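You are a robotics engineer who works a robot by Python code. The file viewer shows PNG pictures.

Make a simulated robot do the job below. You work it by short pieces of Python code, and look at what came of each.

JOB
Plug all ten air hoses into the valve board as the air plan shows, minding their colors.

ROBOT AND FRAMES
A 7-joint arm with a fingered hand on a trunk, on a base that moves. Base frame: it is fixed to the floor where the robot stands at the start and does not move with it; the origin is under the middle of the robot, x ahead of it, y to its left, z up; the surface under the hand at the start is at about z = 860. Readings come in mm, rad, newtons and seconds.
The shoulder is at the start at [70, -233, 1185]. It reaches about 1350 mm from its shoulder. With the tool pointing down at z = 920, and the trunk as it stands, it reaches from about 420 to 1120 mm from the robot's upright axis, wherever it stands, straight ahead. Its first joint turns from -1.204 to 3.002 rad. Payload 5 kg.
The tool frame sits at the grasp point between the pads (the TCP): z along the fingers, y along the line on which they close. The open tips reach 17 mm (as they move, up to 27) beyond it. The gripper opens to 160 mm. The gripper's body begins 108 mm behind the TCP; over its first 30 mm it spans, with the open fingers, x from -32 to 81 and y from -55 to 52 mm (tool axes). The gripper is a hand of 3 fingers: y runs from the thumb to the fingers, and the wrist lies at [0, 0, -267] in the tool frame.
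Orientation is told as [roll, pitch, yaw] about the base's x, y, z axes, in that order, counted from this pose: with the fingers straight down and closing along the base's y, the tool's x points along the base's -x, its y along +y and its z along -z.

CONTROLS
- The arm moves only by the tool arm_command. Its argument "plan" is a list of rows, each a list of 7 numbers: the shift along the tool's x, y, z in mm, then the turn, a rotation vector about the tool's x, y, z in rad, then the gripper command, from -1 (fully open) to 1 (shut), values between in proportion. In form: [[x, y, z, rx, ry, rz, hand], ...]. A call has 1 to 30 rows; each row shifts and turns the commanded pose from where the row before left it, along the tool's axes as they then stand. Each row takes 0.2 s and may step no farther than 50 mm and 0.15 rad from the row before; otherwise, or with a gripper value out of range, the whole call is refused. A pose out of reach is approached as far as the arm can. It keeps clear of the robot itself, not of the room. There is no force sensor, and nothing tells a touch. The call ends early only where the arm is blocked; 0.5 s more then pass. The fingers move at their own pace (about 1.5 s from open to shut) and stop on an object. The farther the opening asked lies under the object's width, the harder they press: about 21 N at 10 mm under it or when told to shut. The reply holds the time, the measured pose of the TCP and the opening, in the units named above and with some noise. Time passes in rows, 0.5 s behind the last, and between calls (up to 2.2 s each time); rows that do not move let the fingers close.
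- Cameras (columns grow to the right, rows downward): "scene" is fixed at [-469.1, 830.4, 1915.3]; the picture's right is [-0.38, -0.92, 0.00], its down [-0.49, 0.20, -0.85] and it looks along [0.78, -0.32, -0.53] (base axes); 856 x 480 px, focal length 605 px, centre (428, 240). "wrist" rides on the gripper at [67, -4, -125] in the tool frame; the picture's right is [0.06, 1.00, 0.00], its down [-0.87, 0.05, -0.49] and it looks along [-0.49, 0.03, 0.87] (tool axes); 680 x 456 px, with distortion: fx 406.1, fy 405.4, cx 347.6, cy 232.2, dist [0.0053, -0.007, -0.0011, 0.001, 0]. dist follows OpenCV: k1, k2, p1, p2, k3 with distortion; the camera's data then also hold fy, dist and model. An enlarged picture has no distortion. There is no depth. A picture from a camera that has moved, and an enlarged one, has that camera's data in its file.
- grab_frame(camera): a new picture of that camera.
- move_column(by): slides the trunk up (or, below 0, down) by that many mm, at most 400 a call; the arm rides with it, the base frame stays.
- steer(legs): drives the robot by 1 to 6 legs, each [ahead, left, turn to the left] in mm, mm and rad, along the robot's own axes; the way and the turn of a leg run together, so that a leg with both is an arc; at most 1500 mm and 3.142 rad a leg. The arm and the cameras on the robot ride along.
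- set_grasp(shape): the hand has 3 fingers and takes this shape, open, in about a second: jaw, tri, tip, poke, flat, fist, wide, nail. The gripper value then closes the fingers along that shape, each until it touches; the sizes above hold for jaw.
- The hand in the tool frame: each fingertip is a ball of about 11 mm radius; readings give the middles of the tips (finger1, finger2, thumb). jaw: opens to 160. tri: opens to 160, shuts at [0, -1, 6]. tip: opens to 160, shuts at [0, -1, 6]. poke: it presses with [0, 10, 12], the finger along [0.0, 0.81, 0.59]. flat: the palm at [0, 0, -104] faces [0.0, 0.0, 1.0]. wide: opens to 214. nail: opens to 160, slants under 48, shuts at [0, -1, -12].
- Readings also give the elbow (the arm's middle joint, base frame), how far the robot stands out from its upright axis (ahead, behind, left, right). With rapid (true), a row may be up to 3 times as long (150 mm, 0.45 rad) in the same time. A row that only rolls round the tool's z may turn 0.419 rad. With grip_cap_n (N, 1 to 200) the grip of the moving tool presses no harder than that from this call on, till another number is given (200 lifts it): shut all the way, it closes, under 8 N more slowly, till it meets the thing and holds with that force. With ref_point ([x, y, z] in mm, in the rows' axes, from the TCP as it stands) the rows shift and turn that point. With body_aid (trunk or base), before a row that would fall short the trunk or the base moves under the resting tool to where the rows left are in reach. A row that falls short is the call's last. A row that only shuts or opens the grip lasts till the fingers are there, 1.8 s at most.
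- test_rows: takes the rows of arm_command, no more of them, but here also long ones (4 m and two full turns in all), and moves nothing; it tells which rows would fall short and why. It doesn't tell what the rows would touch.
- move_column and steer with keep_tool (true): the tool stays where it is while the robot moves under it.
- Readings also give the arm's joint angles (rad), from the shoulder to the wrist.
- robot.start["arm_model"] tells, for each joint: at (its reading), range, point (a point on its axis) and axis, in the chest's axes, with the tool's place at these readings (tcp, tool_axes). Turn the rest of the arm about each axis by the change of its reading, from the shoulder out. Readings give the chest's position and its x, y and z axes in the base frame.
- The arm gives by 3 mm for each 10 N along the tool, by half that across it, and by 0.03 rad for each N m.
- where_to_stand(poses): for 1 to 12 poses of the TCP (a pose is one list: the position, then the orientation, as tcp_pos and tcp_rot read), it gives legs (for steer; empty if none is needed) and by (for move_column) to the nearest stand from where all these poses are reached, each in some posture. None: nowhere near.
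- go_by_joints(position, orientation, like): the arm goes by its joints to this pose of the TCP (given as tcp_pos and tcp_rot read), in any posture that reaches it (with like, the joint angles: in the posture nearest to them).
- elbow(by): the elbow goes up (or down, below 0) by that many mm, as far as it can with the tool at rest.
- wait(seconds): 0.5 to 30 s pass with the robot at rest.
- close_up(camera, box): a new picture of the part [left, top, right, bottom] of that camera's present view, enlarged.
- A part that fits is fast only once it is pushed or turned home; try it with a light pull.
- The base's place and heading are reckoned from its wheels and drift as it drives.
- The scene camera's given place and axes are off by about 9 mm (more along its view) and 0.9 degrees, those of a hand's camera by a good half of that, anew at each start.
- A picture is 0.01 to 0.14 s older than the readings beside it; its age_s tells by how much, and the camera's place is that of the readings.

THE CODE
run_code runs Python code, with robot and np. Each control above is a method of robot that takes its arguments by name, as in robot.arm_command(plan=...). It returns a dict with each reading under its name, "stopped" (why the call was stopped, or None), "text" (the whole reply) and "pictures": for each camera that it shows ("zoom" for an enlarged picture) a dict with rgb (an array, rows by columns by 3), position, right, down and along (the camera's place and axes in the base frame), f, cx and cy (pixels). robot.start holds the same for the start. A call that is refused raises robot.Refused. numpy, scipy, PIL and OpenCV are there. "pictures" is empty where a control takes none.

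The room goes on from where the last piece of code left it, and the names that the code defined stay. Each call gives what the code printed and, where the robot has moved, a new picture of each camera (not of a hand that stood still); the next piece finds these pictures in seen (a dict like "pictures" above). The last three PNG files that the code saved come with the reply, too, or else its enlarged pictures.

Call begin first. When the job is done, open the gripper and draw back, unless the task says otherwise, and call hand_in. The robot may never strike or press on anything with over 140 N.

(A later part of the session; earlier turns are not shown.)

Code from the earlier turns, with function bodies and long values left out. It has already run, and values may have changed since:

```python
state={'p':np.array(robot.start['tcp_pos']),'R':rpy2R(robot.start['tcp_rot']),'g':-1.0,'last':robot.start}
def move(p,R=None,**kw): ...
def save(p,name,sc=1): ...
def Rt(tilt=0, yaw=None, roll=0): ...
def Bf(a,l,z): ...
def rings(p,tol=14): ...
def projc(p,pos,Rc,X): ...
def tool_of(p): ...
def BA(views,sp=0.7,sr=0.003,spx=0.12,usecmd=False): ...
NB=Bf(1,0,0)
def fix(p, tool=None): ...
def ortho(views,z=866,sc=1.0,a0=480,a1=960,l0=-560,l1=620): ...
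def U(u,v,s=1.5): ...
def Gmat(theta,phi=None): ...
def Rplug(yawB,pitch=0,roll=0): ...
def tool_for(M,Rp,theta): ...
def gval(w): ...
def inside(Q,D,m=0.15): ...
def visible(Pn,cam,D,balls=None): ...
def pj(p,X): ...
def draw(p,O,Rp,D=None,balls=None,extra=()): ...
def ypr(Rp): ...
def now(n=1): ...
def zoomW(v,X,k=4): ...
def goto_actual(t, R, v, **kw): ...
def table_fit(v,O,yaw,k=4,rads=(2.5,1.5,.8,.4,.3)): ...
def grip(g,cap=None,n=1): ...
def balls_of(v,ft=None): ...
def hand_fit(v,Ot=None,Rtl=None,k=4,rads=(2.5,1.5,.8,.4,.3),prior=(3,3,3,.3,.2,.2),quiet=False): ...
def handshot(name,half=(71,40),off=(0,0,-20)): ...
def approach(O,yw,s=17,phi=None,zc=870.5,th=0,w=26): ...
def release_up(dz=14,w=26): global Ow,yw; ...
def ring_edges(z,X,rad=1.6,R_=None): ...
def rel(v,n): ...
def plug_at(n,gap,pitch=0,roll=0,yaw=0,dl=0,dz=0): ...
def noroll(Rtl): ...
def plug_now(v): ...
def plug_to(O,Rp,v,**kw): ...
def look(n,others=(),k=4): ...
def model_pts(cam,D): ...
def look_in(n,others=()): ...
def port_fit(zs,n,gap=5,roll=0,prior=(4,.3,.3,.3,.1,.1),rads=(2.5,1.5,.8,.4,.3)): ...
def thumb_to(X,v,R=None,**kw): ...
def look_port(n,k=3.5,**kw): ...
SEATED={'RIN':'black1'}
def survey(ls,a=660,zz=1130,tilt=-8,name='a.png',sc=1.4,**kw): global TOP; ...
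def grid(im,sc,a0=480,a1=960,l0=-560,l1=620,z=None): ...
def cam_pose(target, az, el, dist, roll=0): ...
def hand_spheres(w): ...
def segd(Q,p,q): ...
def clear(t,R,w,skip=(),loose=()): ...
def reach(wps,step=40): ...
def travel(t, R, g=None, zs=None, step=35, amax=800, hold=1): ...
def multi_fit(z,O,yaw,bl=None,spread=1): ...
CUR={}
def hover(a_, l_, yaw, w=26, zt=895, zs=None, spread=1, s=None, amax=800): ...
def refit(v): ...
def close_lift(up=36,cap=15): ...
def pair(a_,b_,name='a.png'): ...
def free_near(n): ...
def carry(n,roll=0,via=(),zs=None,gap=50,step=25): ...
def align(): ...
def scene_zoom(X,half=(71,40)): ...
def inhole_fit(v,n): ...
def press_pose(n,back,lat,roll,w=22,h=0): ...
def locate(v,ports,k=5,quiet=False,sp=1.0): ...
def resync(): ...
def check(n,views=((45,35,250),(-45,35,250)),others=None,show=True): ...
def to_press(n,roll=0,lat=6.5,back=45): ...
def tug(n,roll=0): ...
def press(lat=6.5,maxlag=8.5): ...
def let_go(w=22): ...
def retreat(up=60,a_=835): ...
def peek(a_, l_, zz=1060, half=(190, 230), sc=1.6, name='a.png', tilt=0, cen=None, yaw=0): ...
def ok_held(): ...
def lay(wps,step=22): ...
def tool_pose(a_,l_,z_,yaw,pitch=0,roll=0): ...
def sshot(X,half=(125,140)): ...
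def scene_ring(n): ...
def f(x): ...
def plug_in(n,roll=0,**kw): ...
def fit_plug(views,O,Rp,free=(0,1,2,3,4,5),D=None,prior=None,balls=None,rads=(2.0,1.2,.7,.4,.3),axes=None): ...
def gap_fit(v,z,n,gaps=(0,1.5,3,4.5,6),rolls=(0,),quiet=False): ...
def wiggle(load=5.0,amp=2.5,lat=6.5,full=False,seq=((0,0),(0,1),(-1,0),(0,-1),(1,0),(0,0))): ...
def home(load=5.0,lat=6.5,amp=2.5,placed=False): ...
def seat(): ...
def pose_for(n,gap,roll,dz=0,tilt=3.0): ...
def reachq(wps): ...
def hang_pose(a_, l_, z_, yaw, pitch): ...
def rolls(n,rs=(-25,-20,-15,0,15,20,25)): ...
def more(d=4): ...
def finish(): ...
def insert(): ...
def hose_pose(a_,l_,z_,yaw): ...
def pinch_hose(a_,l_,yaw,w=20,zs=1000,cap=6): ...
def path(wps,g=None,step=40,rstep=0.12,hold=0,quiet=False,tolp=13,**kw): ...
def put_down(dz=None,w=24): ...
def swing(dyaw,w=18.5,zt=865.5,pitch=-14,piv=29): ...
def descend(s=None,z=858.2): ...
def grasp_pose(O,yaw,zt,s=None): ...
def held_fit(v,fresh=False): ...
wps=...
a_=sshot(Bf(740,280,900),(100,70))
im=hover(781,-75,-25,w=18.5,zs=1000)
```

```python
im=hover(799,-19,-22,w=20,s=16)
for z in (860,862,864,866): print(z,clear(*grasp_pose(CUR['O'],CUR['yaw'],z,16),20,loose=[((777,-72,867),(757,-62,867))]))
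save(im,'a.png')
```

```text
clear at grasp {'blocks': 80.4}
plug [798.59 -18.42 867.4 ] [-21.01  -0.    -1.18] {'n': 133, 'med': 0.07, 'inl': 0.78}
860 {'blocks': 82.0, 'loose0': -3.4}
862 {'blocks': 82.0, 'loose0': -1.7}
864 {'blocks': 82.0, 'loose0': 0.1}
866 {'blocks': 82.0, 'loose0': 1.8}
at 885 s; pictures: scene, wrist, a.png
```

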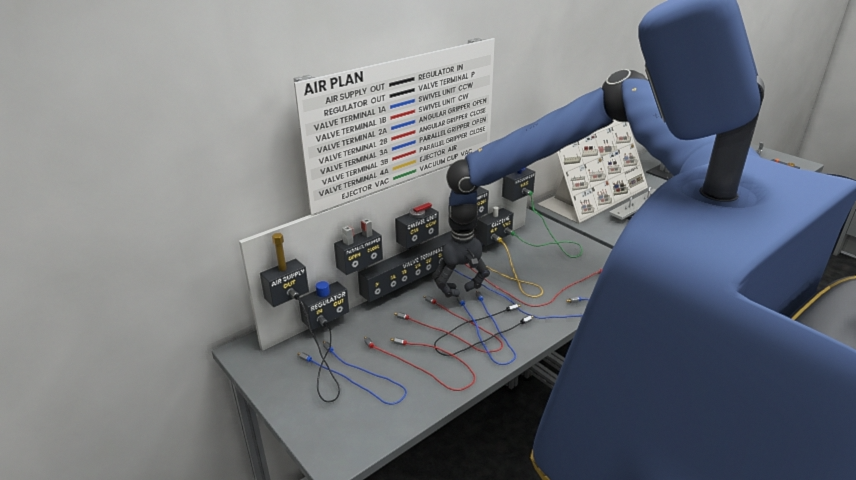

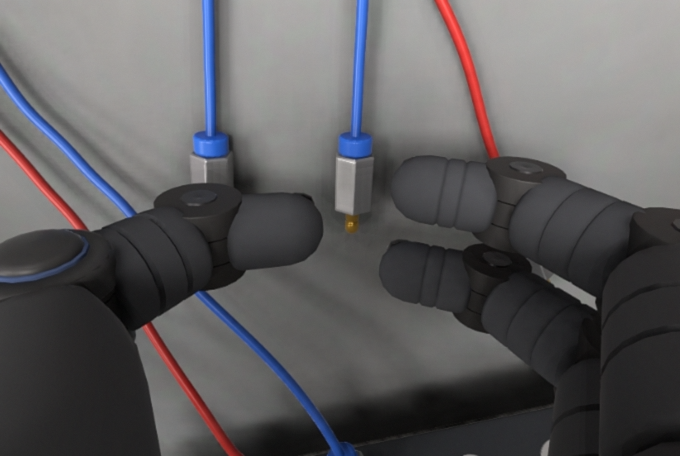

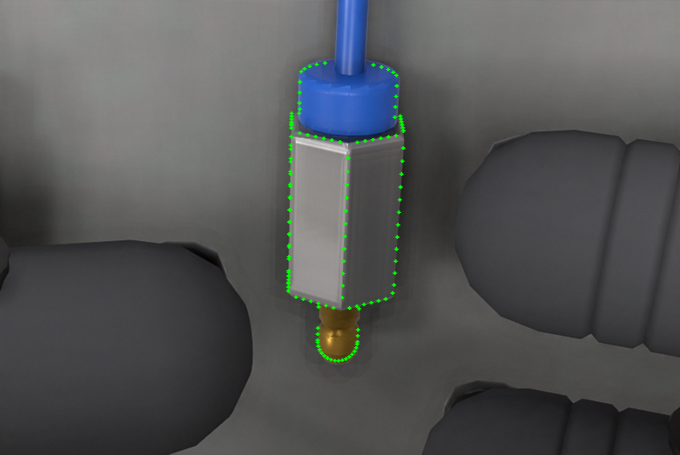

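```python
im0=descend(s=16,z=862.5)
robot.arm_command(plan=[[0,0,0,0,0,0,1.]],grip_cap_n=8);state['g']=1.
p=state['p'];path([(p,None)]*4+[(p+[0,0,20],None,5)],hold=2,quiet=True)
im1=now()['rgb'];pair(im0,im1)
```

```text
down: O in tool [-16.14  -0.71  -4.08] tcp z 863.0 {'n': 132, 'med': 0.076, 'inl': 0.8} lag [-4.87  1.92 -1.63]
[[15.2, 20.4, -12.0], [-15.8, 20.3, -12.0], [0.0, -22.8, -13.2]]
at 891 s; pictures: scene, wrist, a.png
```

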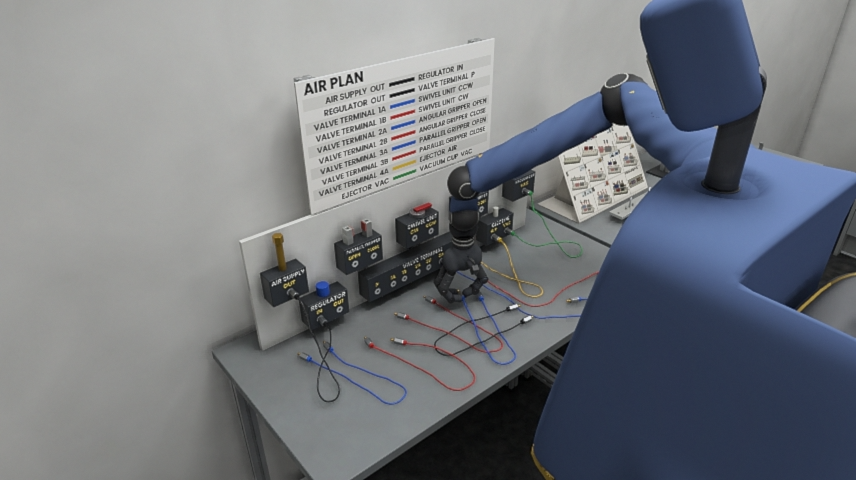

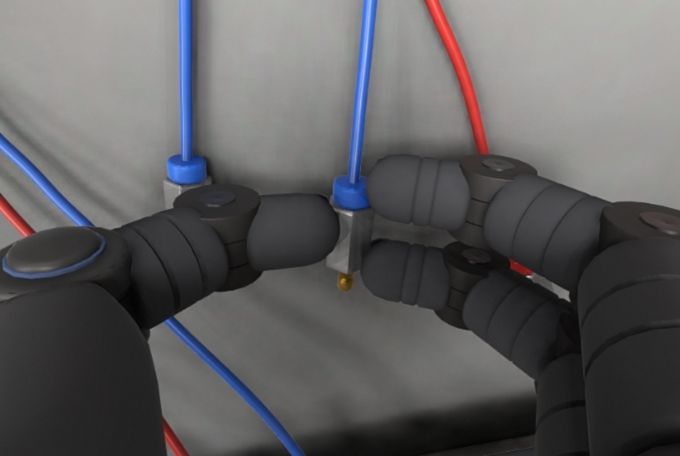

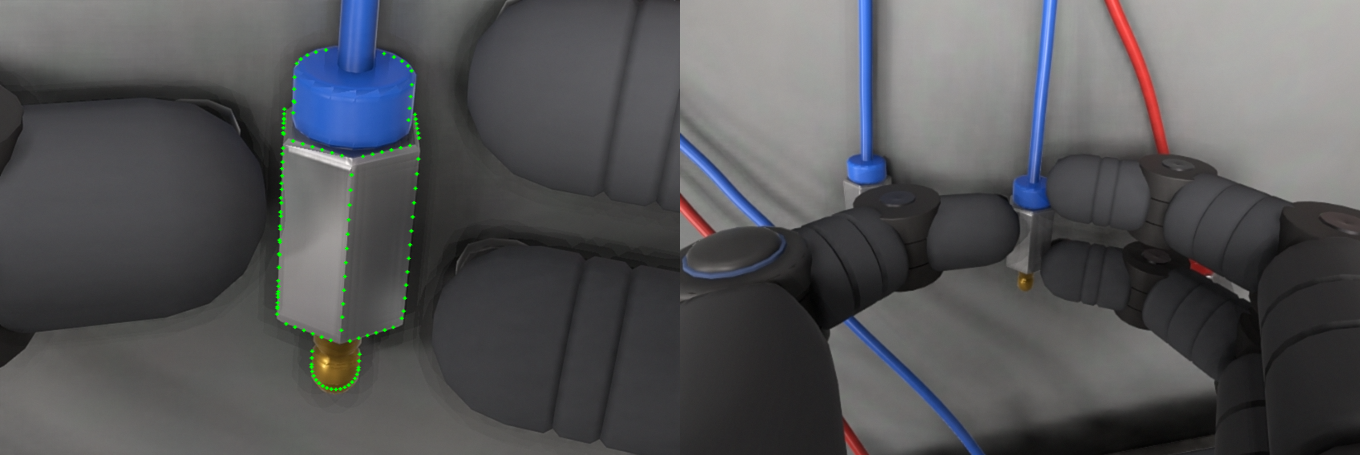

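```python
path([hose_pose(778,30,892,-8),hose_pose(755,80,885,6)],step=10,hold=1,quiet=True);put_down(w=22)
a_=now()['rgb']
im=hover(779.5,-73.6,-26,w=22,zs=930)
if CUR['q']['inl']>.6 and CUR['q']['n']>100:
    im0=descend();im1=close_lift();pair(a_,im1);print(ok_held())
else: pair(a_,im)
```

```text
clear at grasp {'blocks': 103.5}
plug [779.79 -75.2  867.4 ] [-25.95   0.    -1.12] {'n': 134, 'med': 0.064, 'inl': 0.79}
down: O in tool [-25.19  -1.11  -8.35] tcp z 858.7 {'n': 132, 'med': 0.066, 'inl': 0.83} lag [-2.54  2.42 -0.67]
[[15.1, 21.7, -12.2], [-15.3, 22.5, -11.6], [0.1, -23.1, -12.6]]
held O [-26.55   1.43  -3.07] phi -1.7 lean 6.6 {'n': 77, 'med': 0.053, 'inl': 0.86} w 2.0
[[14.9, 4.9, -12.4], [-15.0, 15.6, -10.6], [0.4, -15.0, -13.6]]
True
at 906 s; pictures: scene, wrist, a.png
```

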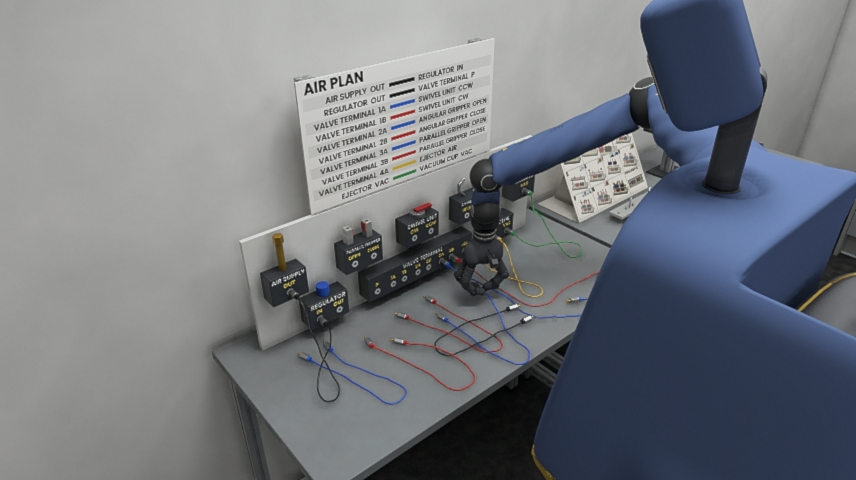

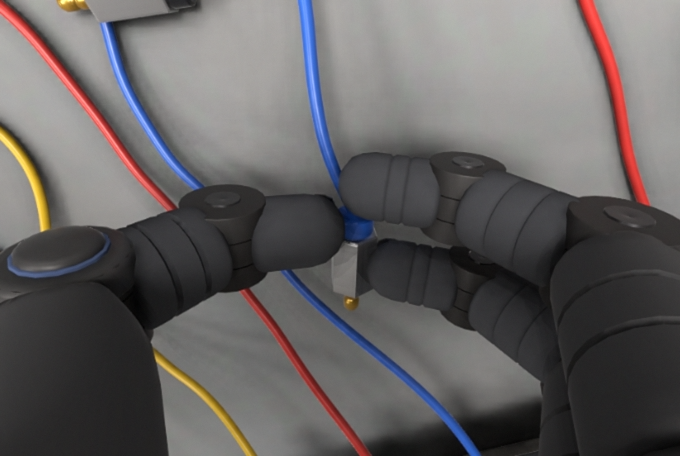

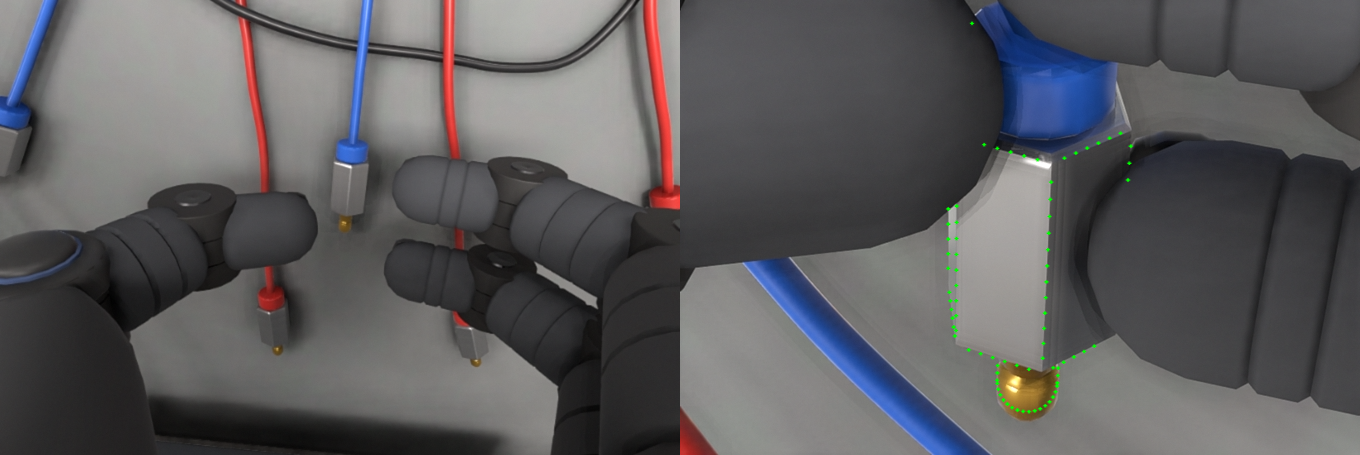

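```python
rolls('AO',(0,))
im=carry('AO',0,via=[tool_pose(830,-110,960,-20)],step=16)
pair(im,sshot(Bf(680,0,900),(100,70)))
```

```text
0 {'blocks': 7.1} {'blocks': 7.3} {'blocks': 26.0}
clear at detent {'blocks': 7.1} open {'blocks': 7.3}
locate [('AO', 90), ('AC', 90)] d [-0.45 -0.05  0.  ] [-1.06  0.45 -0.04] res 0.037
held O [-26.4    1.42  -3.86] phi -1.4 lean 1.8 {'n': 76, 'med': 0.036, 'inl': 0.88} w 2.0
  tip-port [-45.94  -0.32  13.63] ypr [-0.47  4.21 -0.38] tool tilt 6.0
at 910 s; pictures: scene, wrist, a.png
```

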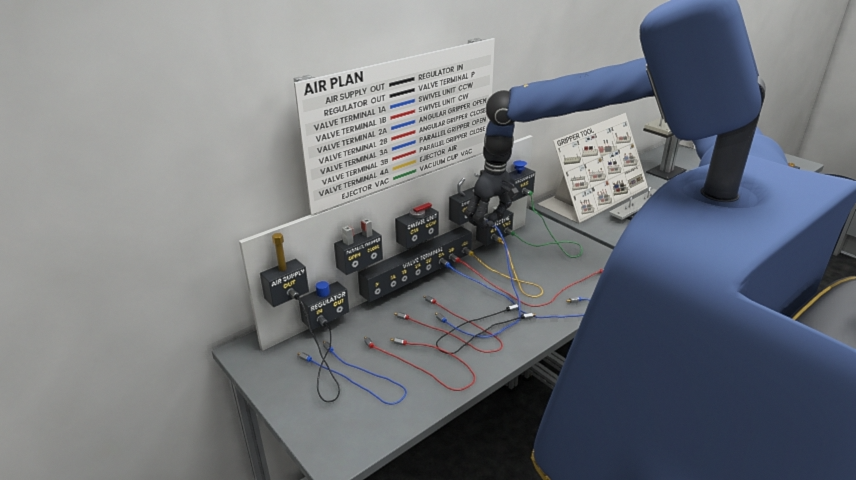

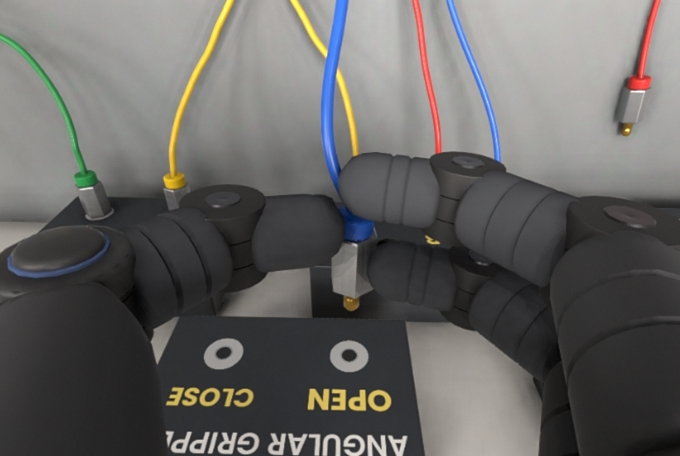

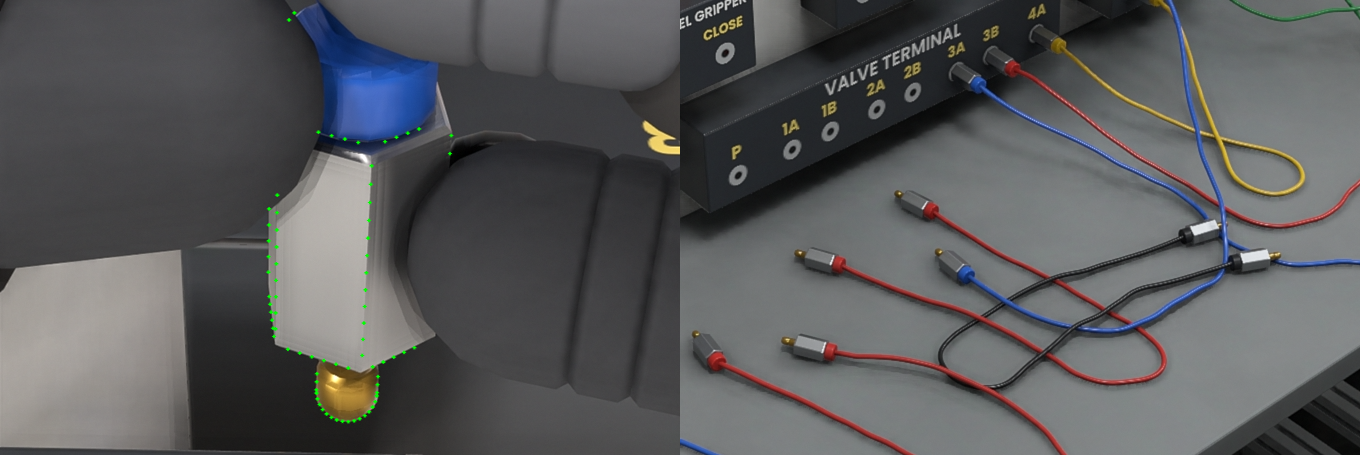

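```python
def align_seat():
    im0=align()
    if not ok_held() or np.hypot(*CUR['e'][1:])>2: print('BAD ALIGN');pair(im0,im0);return False
    a_,b_=seat();pair(im0,b_);print(SEATED.get(CUR['n']));return CUR['n'] in SEATED
align_seat()
```

```text
held O [-26.14   1.22  -4.18] phi -1.1 lean 2.0 {'n': 77, 'med': 0.03, 'inl': 0.88} w 1.4
  tip-port [-11.18  -0.1    0.79] ypr [-0.47  1.28  0.02] tool tilt 3.3
held O [-26.18   1.22  -4.14] phi -1.0 lean 2.0 {'n': 78, 'med': 0.05, 'inl': 0.82} w 2.1
  tip-port [-3.79 -1.45  0.37] ypr [-0.    1.23  0.09] tool tilt 3.3
held O [-26.12   1.22  -4.22] phi -1.0 lean 2.0 {'n': 77, 'med': 0.046, 'inl': 0.84} w 2.1
  tip-port [-2.93  0.54 -1.  ] ypr [0.08 0.44 0.12] tool tilt 2.4
  hex front [-6.87 -0.09 -0.77] slid -0.5 {'n': 50, 'med': 0.035, 'inl': 0.84} lag [-5.17  1.23  1.4 ]
  hex front [-6.07 -0.01 -0.49] slid -0.3 {'n': 49, 'med': 0.013, 'inl': 0.86} lag [-3.49  1.17  1.07]
AO hex front [-5.61  0.06  0.  ] ypr [-0.12  0.68 -6.16] {'n': 109, 'med': 0.05, 'inl': 0.81}
before: gap 6.2 ball [-47.68   6.25  -0.27]
  ball back/lag 42.3/4.5 38.8/2.5 37.6/4.7 end 37.0/5.7
AO hex front [-0.78 -0.04  0.  ] ypr [ 0.81  1.14 -6.69] {'n': 109, 'med': 0.047, 'inl': 0.78}
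0.78
at 927 s; pictures: scene, wrist, a.png
```

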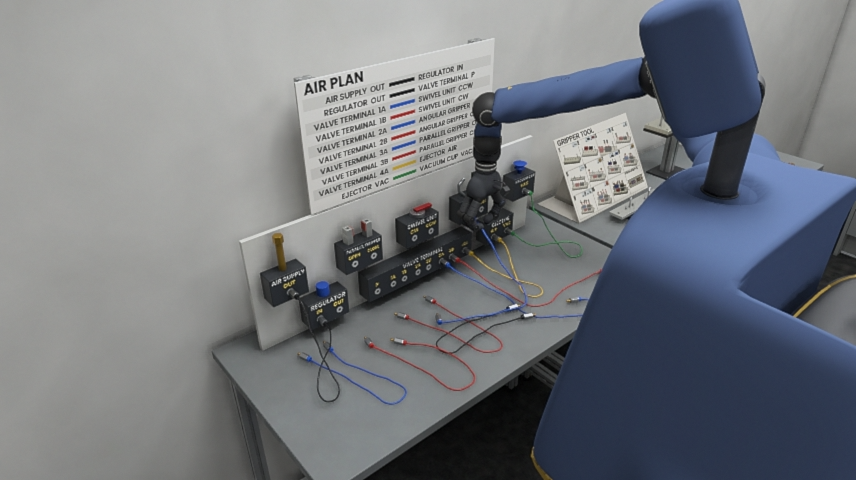

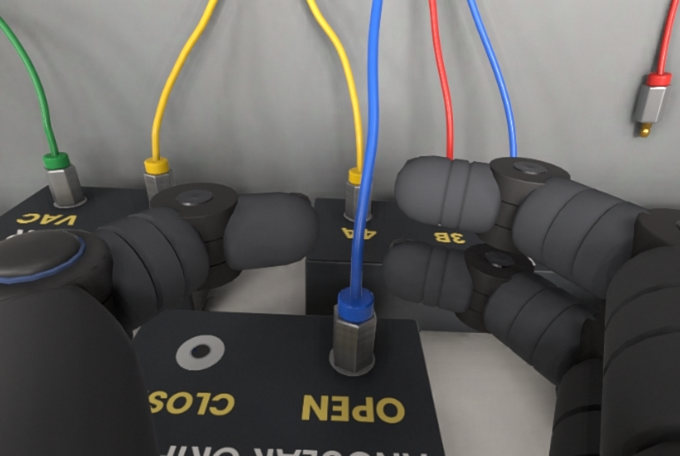

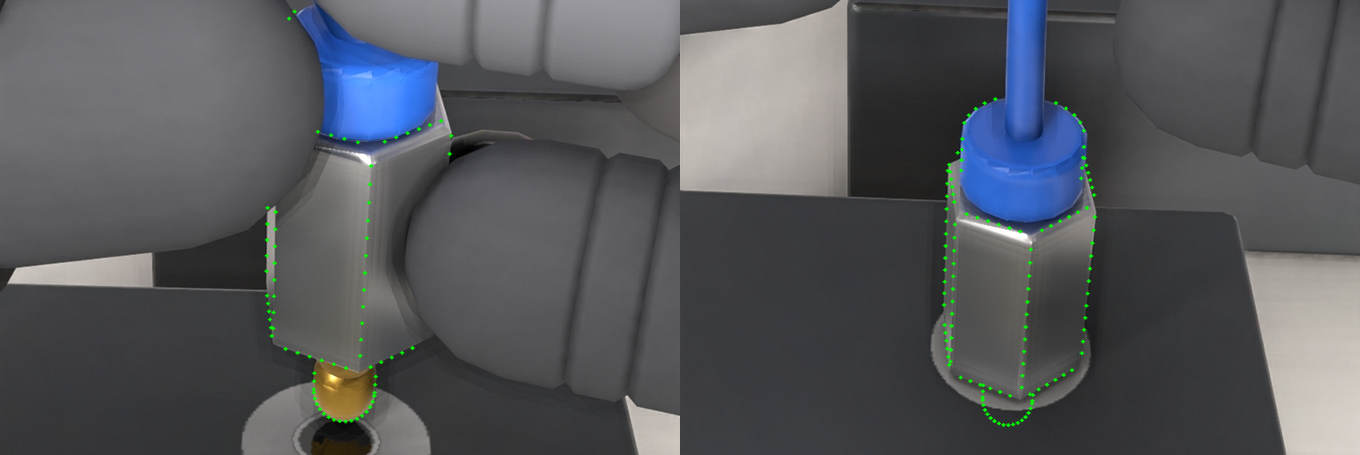

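```python
retreat(up=50,a_=800)
v=peek(630,20,zz=1110,half=(190,220),cen=710,sc=1.6)
a_=grid(ortho([v],sc=1.2,a0=520,a1=900,l0=-220,l1=260),1.2,a0=520,a1=900,l0=-220,l1=260)
grip(gval(22),n=3)
im=hover(862,53,8,w=22,zs=980);pair(a_,im)
```

```text
grip w 21.3 [[15.2, 20.9, -12.3], [-14.4, 20.9, -12.2], [-0.3, -22.5, -13.5]] [ 636.37   20.26 1111.5 ]
clear at grasp {'blocks': 34.8}
plug [858.43  52.44 867.4 ] [ 9.3   0.25 -0.59] {'n': 134, 'med': 0.074, 'inl': 0.67}
at 939 s; pictures: scene, wrist, a.png
```

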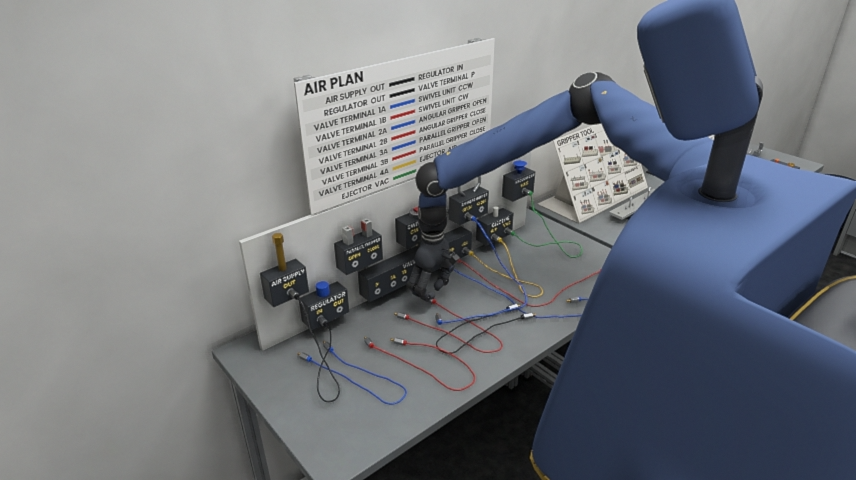

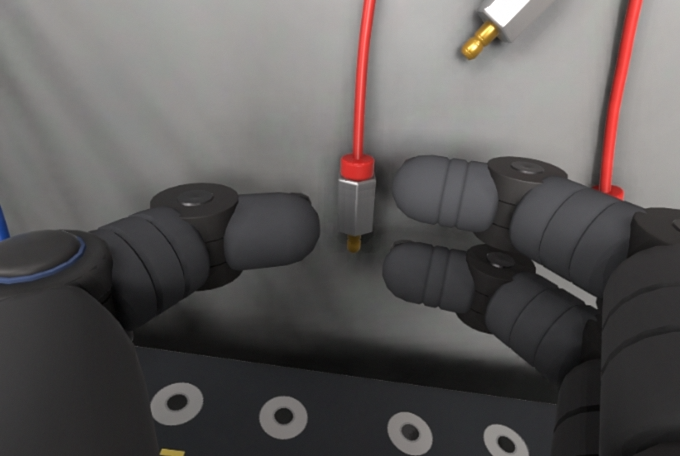

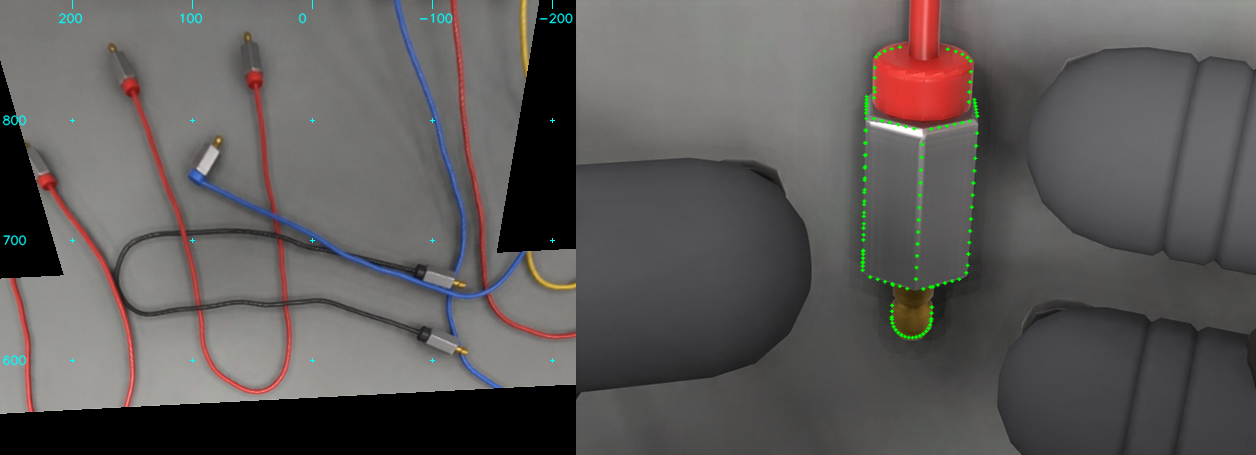

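```python
im0=descend();im1=close_lift(up=30);print(ok_held());pair(im0,im1)
rolls('2B',(-35,-30,-25,-20,-15))
```

```text
down: O in tool [-26.21  -1.24  -8.01] tcp z 858.9 {'n': 124, 'med': 0.09, 'inl': 0.7} lag [-3.18  1.72 -0.46]
[[15.2, 20.9, -12.3], [-14.4, 20.9, -12.2], [-0.3, -22.5, -13.5]]
held O [-27.99  -0.02  -3.49] phi 0.2 lean 1.2 {'n': 70, 'med': 0.068, 'inl': 0.9} w 0.9
[[14.9, 3.6, -12.5], [-15.3, 14.2, -11.7], [0.2, -15.1, -12.9]]
True
-35 {'blocks': 5.7} {'blocks': 5.7} {'blocks': 22.1}
-30 {'blocks': 6.5} {'blocks': 6.5} {'blocks': 22.1}
-25 {'blocks': 6.5} {'blocks': 6.5} {'blocks': 22.1}
-20 {'blocks': 6.5, '3A': 14.6} {'blocks': 6.5, '3A': 12.6} {'blocks': 22.1, '3A': 14.6}
-15 {'blocks': 6.5, '3A': 11.0} {'blocks': 6.5, '3A': 9.0} {'blocks': 22.1, '3A': 12.6}
at 945 s; pictures: scene, wrist, a.png
```

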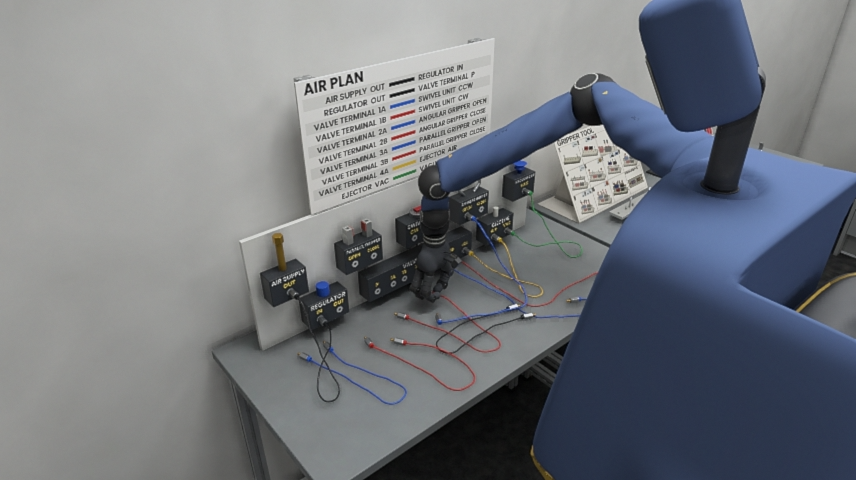

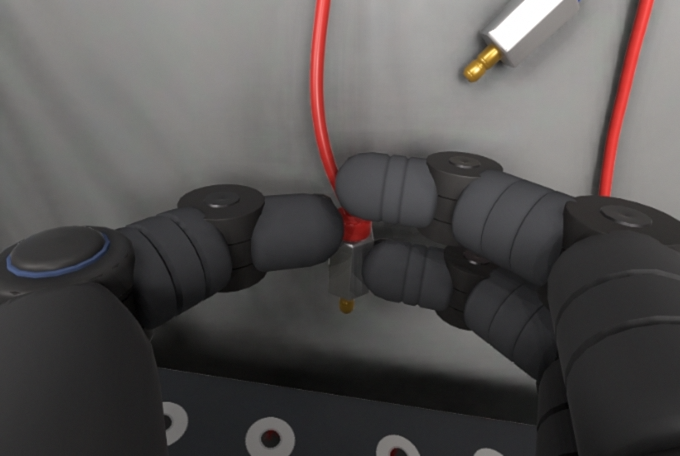

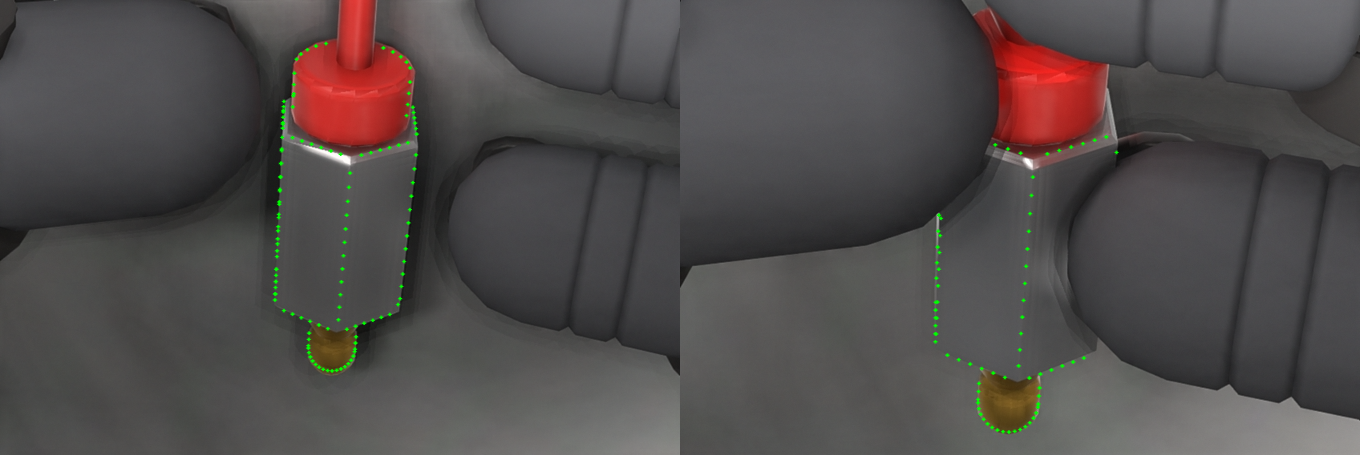

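```python
plug_in('2B',roll=-18)
```

```text
clear at detent {'blocks': 6.5, '3A': 13.1} open {'blocks': 6.5, '3A': 11.2}
locate [('2B', 90), ('2A', 90)] d [ 1.07  0.39 -0.81] [ 0.6  -1.9  -0.17] res 0.080
held O [-27.26  -0.15  -3.93] phi 1.4 lean -0.5 {'n': 72, 'med': 0.04, 'inl': 0.88} w 0.2
  tip-port [-44.76  -2.27  10.13] ypr [  0.06   3.39 -18.33] tool tilt 2.8
locate [('2B', 90), ('2A', 90)] d [ 0.05  0.15 -0.66] [ 0.91 -2.46 -0.46] res 0.061
held O [-26.81  -0.24  -4.55] phi 1.2 lean -0.5 {'n': 72, 'med': 0.029, 'inl': 0.88} w 0.2
  tip-port [-12.45   0.06   1.65] ypr [  0.57   2.01 -18.12] tool tilt 1.6
locate [('2B', 80), ('2A', 90)] d [ 0.85  1.01 -0.65] [ 0.38 -2.45  0.22] res 0.062
held O [-27.04  -0.25  -4.44] phi 1.3 lean 0.6 {'n': 73, 'med': 0.052, 'inl': 0.75} w 0.2
  tip-port [-3.72  0.36  0.5 ] ypr [  0.12   1.05 -18.12] tool tilt 1.6
  hex front [-7.05 -0.43 -1.02] slid -0.1 {'n': 51, 'med': 0.048, 'inl': 0.75} lag [-5.84  2.08  2.27]
  hex front [-6.04 -0.39 -1.11] slid -0.1 {'n': 51, 'med': 0.038, 'inl': 0.69} lag [-4.02  1.92  2.38]
2B hex front [-5.91  0.15  0.  ] ypr [ -0.13   1.6  -20.03] {'n': 108, 'med': 0.051, 'inl': 0.73}
before: gap 6.5 ball [-47.88   6.74  -0.04]
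  ball back/lag 42.1/4.0 38.8/2.8 37.6/4.7 end 37.0/5.6
2B hex front [-1.26  0.07  0.  ] ypr [  1.24   1.66 -19.98] {'n': 109, 'med': 0.059, 'inl': 0.78}
1.26
at 963 s; pictures: scene, wrist, a.png
```

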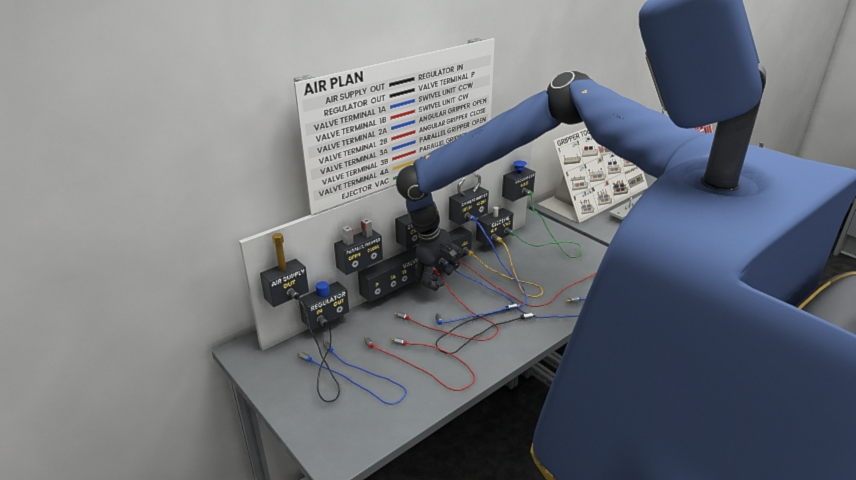

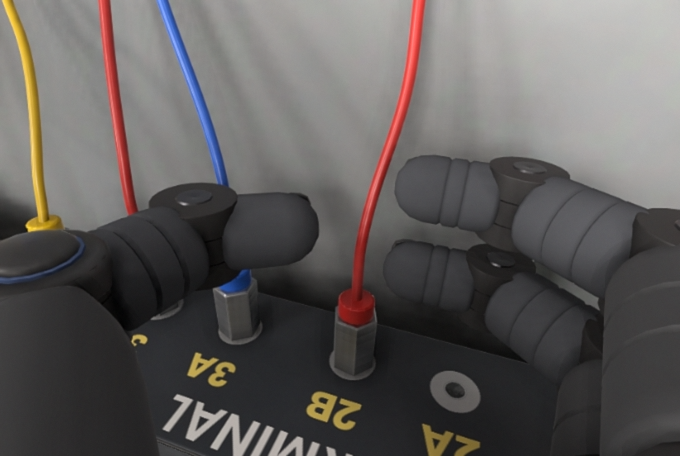

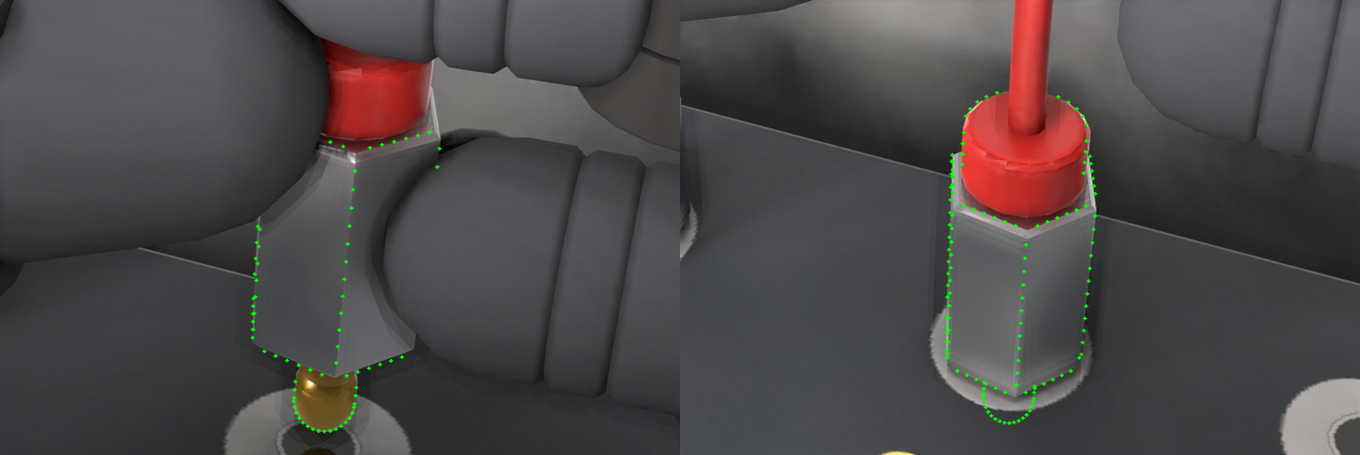

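```python
im0,im1=tug('2B',-18);pair(im0,im1)
```

```text
{'blocks': 4.9, '3A': 5.3}
grip w 8.8 [[15.2, 9.3, -11.2], [-15.2, 16.0, -11.9], [0.8, -21.2, -13.1]] [883.97  -5.18 908.9 ]
grip w 5.9 [[14.4, 8.1, -13.2], [-15.3, 14.9, -10.3], [0.1, -18.4, -12.7]] [883.91  -5.05 909.2 ]
2B hex front [-1.07  0.64  0.  ] ypr [ 0.73  1.75 -6.38] {'n': 73, 'med': 0.153, 'inl': 0.49}
2B hex front [-1.02  0.35  0.  ] ypr [  2.15   1.49 -15.12] {'n': 67, 'med': 0.113, 'inl': 0.73}
grip w 20.9 [[14.8, 21.4, -12.6], [-15.3, 22.4, -12.0], [0.5, -23.1, -13.1]] [880.86  -4.74 910.  ]
2B hex front [-1.22  0.46  0.  ] ypr [  2.5    0.84 -14.77] {'n': 103, 'med': 0.104, 'inl': 0.63}
at 970 s; pictures: scene, wrist, a.png
```

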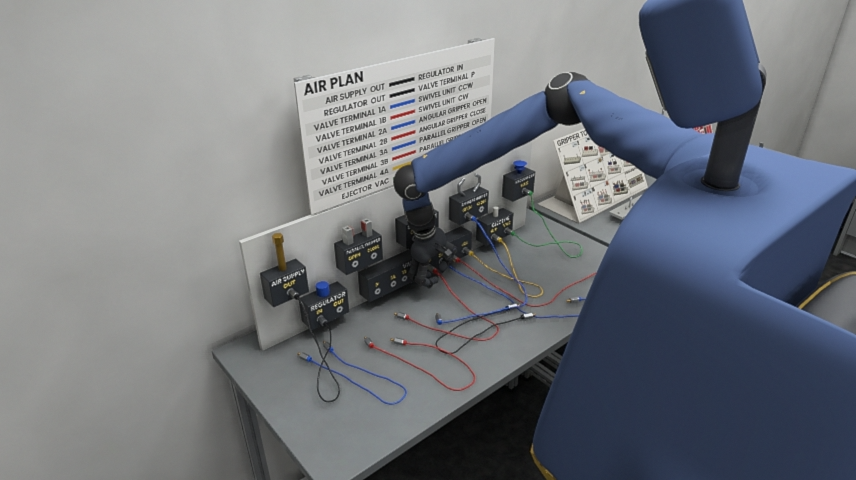

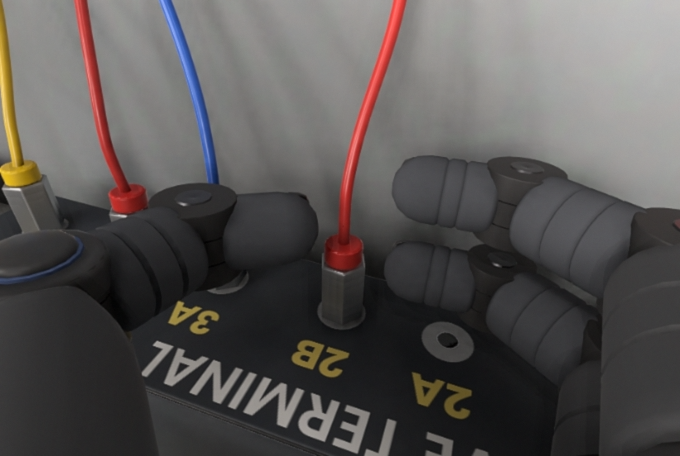

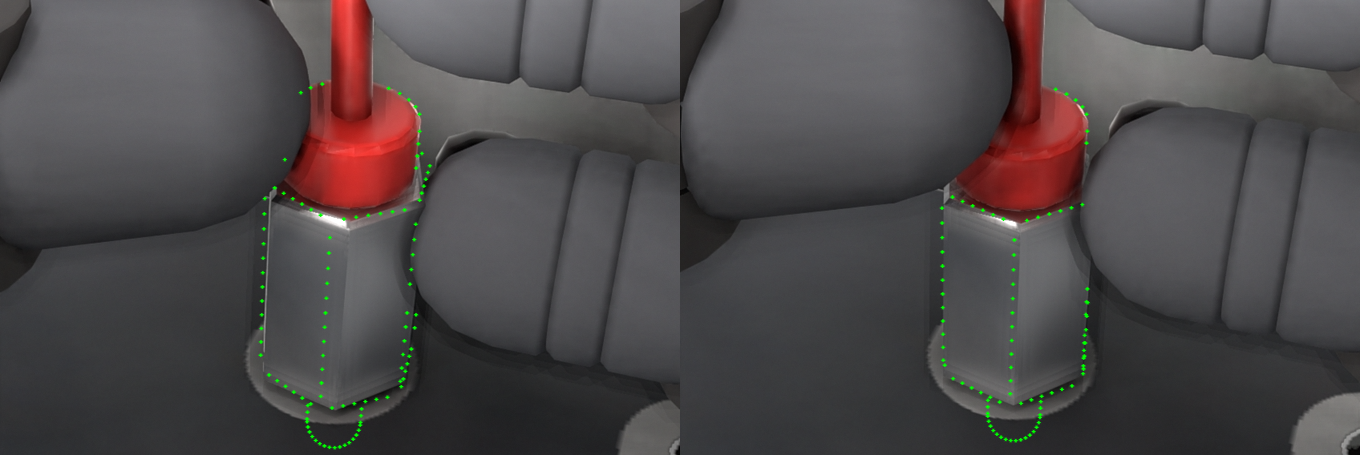

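```python
move(state['p']-NB*8,step=4,quiet=True)
retreat(up=70,a_=800)
v=peek(640,60,zz=1100,half=(190,220),cen=720,sc=1.9)
```

```text
at 976 s; pictures: scene, wrist, a.png
```

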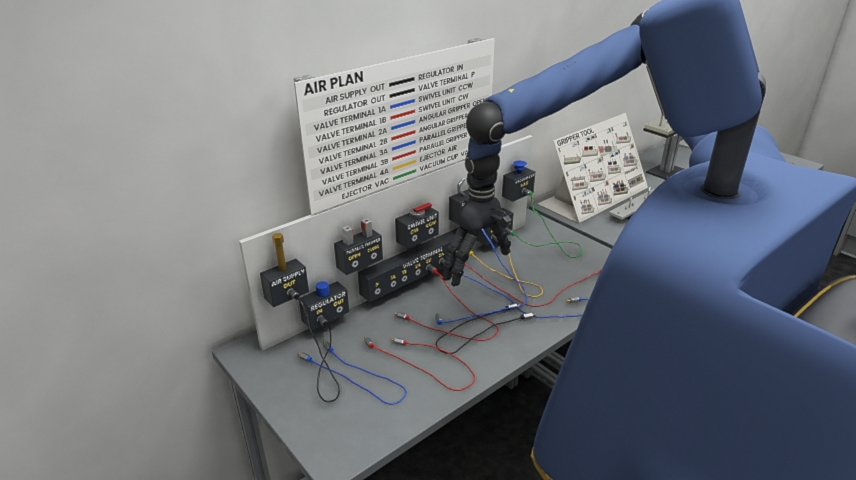

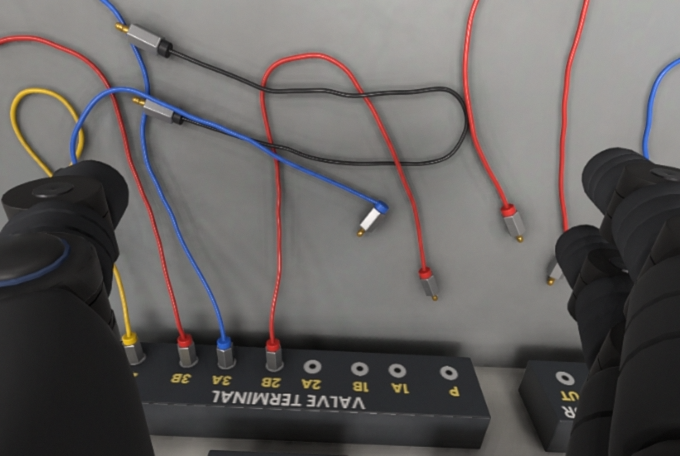

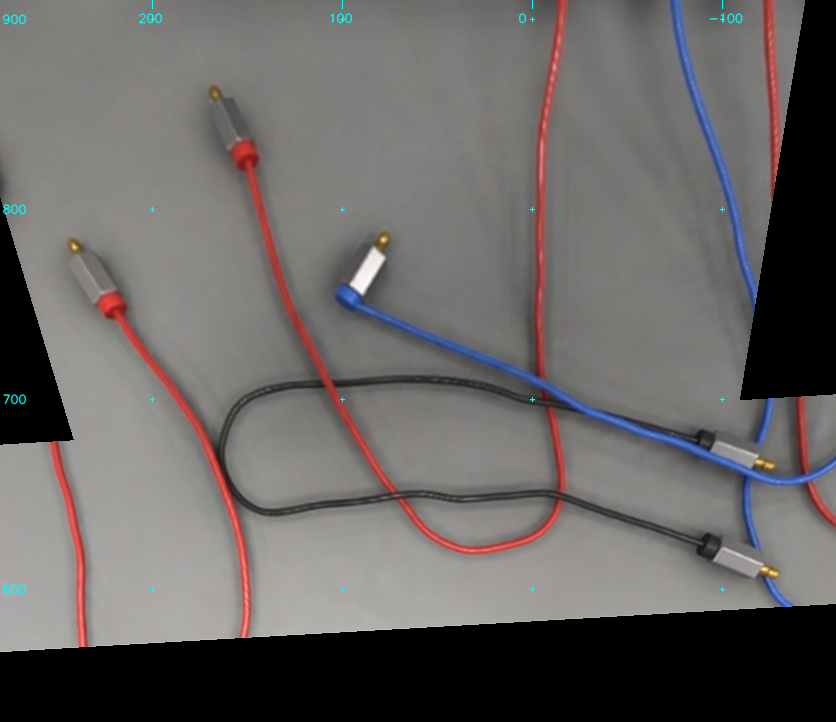

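```python
def pinch3(a_,l_,yaw,s=16,z=862.5,w=21,zs=1000,spread=1,up=20):
    im=hover(a_,l_,yaw,w=w,s=s,zs=zs,spread=spread)
    if not (CUR['q']['inl']>.55 and CUR['q']['n']>95): print('NO FIT');save(im,'a.png');raise RuntimeError('fit')
    im0=descend(s=s,z=z)
    robot.arm_command(plan=[[0,0,0,0,0,0,1.]],grip_cap_n=8);state['g']=1.
    p=state['p'];path([(p,None)]*4+[(p+[0,0,up],None,5)],hold=2,quiet=True)
    print(state['last']['width'],state['last']['fingertips']);return im0,now()['rgb']
grip(gval(21),n=3)
im0,im1=pinch3(779,81,-33,s=14.5,zs=960)
path([hose_pose(785,78,888,0),hose_pose(812,68,885,34)],step=8,rstep=.1,hold=1,quiet=True);put_down(w=22)
im=hover(824,76,34,w=22,spread=1.3);pair(im1,im)
```

```text
grip w 21.7 [[14.5, 20.1, -12.4], [-14.8, 20.8, -11.4], [0.2, -23.3, -13.9]] [ 647.8    60.69 1100.3 ]
clear at grasp {'blocks': 86.4}
plug [774.62  83.23 867.4 ] [-31.54  -0.    -0.41] {'n': 119, 'med': 0.05, 'inl': 0.68}
down: O in tool [-13.59  -1.96  -5.61] tcp z 861.5 {'n': 117, 'med': 0.049, 'inl': 0.8} lag [-3.21  1.8   1.24]
[[14.5, 21.3, -12.2], [-14.8, 20.8, -11.4], [0.0, -22.5, -13.9]]
6.3 [[14.6, 12.7, -12.2], [-15.0, 12.8, -11.3], [-0.6, -15.9, -12.8]]
clear at grasp {'blocks': 62.7}
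plug [829.62  72.77 867.4 ] [31.98  0.03 -0.6 ] {'n': 134, 'med': 0.084, 'inl': 0.69}
at 995 s; pictures: scene, wrist, a.png
```

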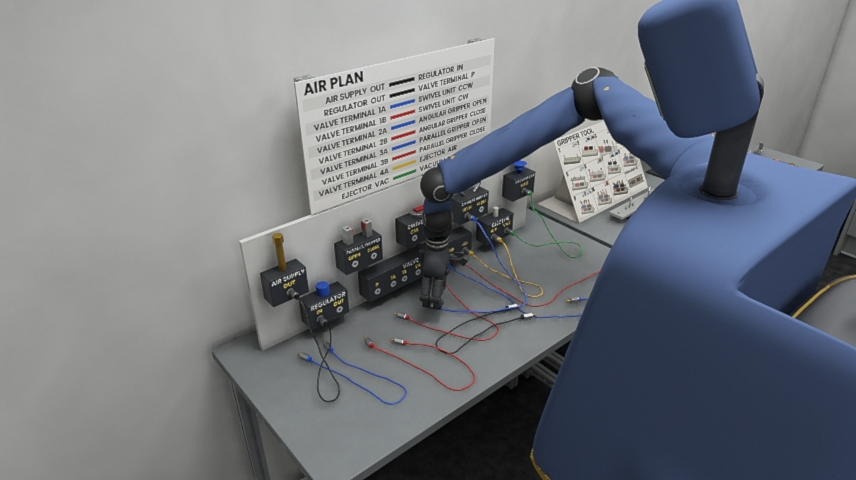

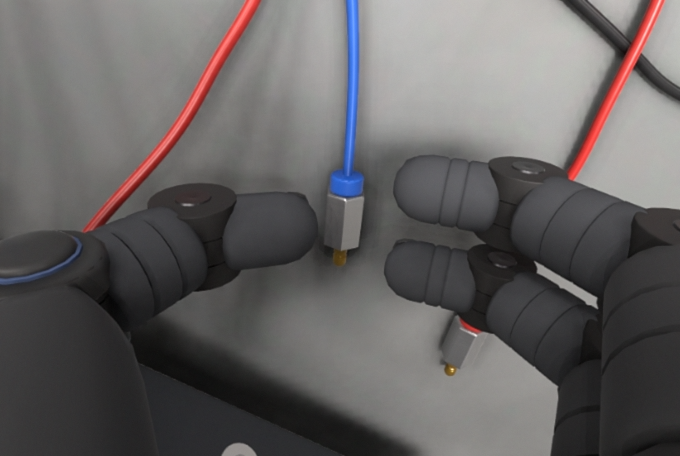

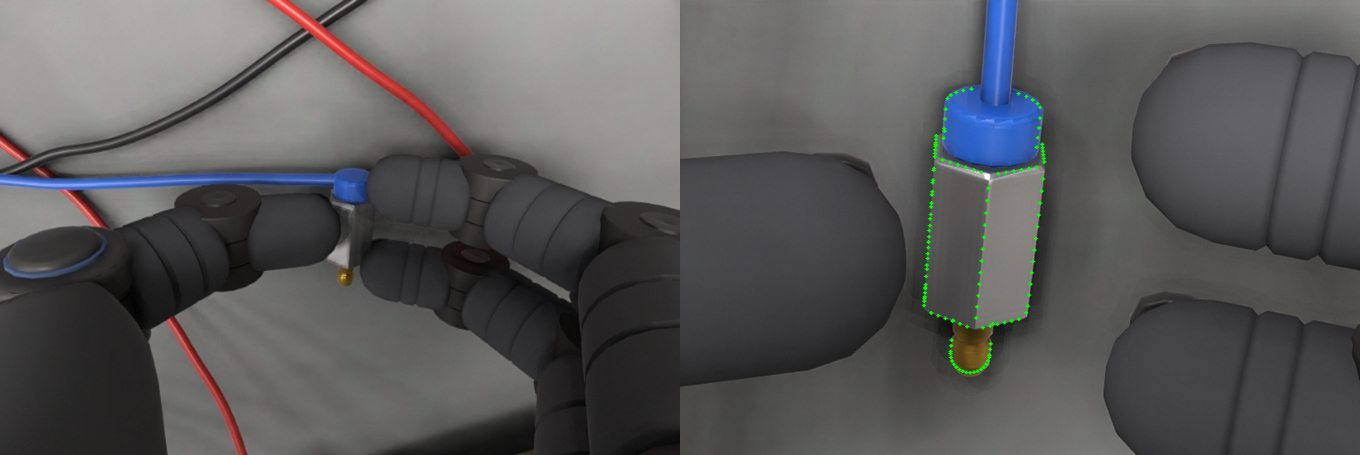

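```python
im0=descend();im1=close_lift(up=30);print(ok_held());pair(im0,im1)
rolls('2A',(-35,-30,-25,-20))
```

```text
down: O in tool [-25.07  -0.79  -8.34] tcp z 858.6 {'n': 130, 'med': 0.063, 'inl': 0.78} lag [-4.67  1.63 -0.49]
[[14.9, 20.8, -11.4], [-14.6, 21.9, -10.8], [-0.1, -23.1, -12.4]]
held O [-25.9    0.68  -3.49] phi -1.8 lean 2.5 {'n': 76, 'med': 0.045, 'inl': 0.86} w 2.8
[[15.6, 3.7, -12.0], [-14.8, 15.7, -11.7], [0.6, -16.1, -14.0]]
True
-35 {'blocks': 2.6} {'blocks': 2.6, '2B': 14.2} {'blocks': 16.9}
-30 {'blocks': 4.4, '2B': 14.1} {'blocks': 4.2, '2B': 12.1} {'blocks': 22.2}
-25 {'blocks': 4.4, '2B': 11.6} {'blocks': 4.2, '2B': 9.6} {'blocks': 22.2, '2B': 13.7}
-20 {'blocks': 4.4, '2B': 9.1} {'blocks': 4.2, '2B': 7.0} {'blocks': 22.2, '2B': 12.0}
at 1001 s; pictures: scene, wrist, a.png
```

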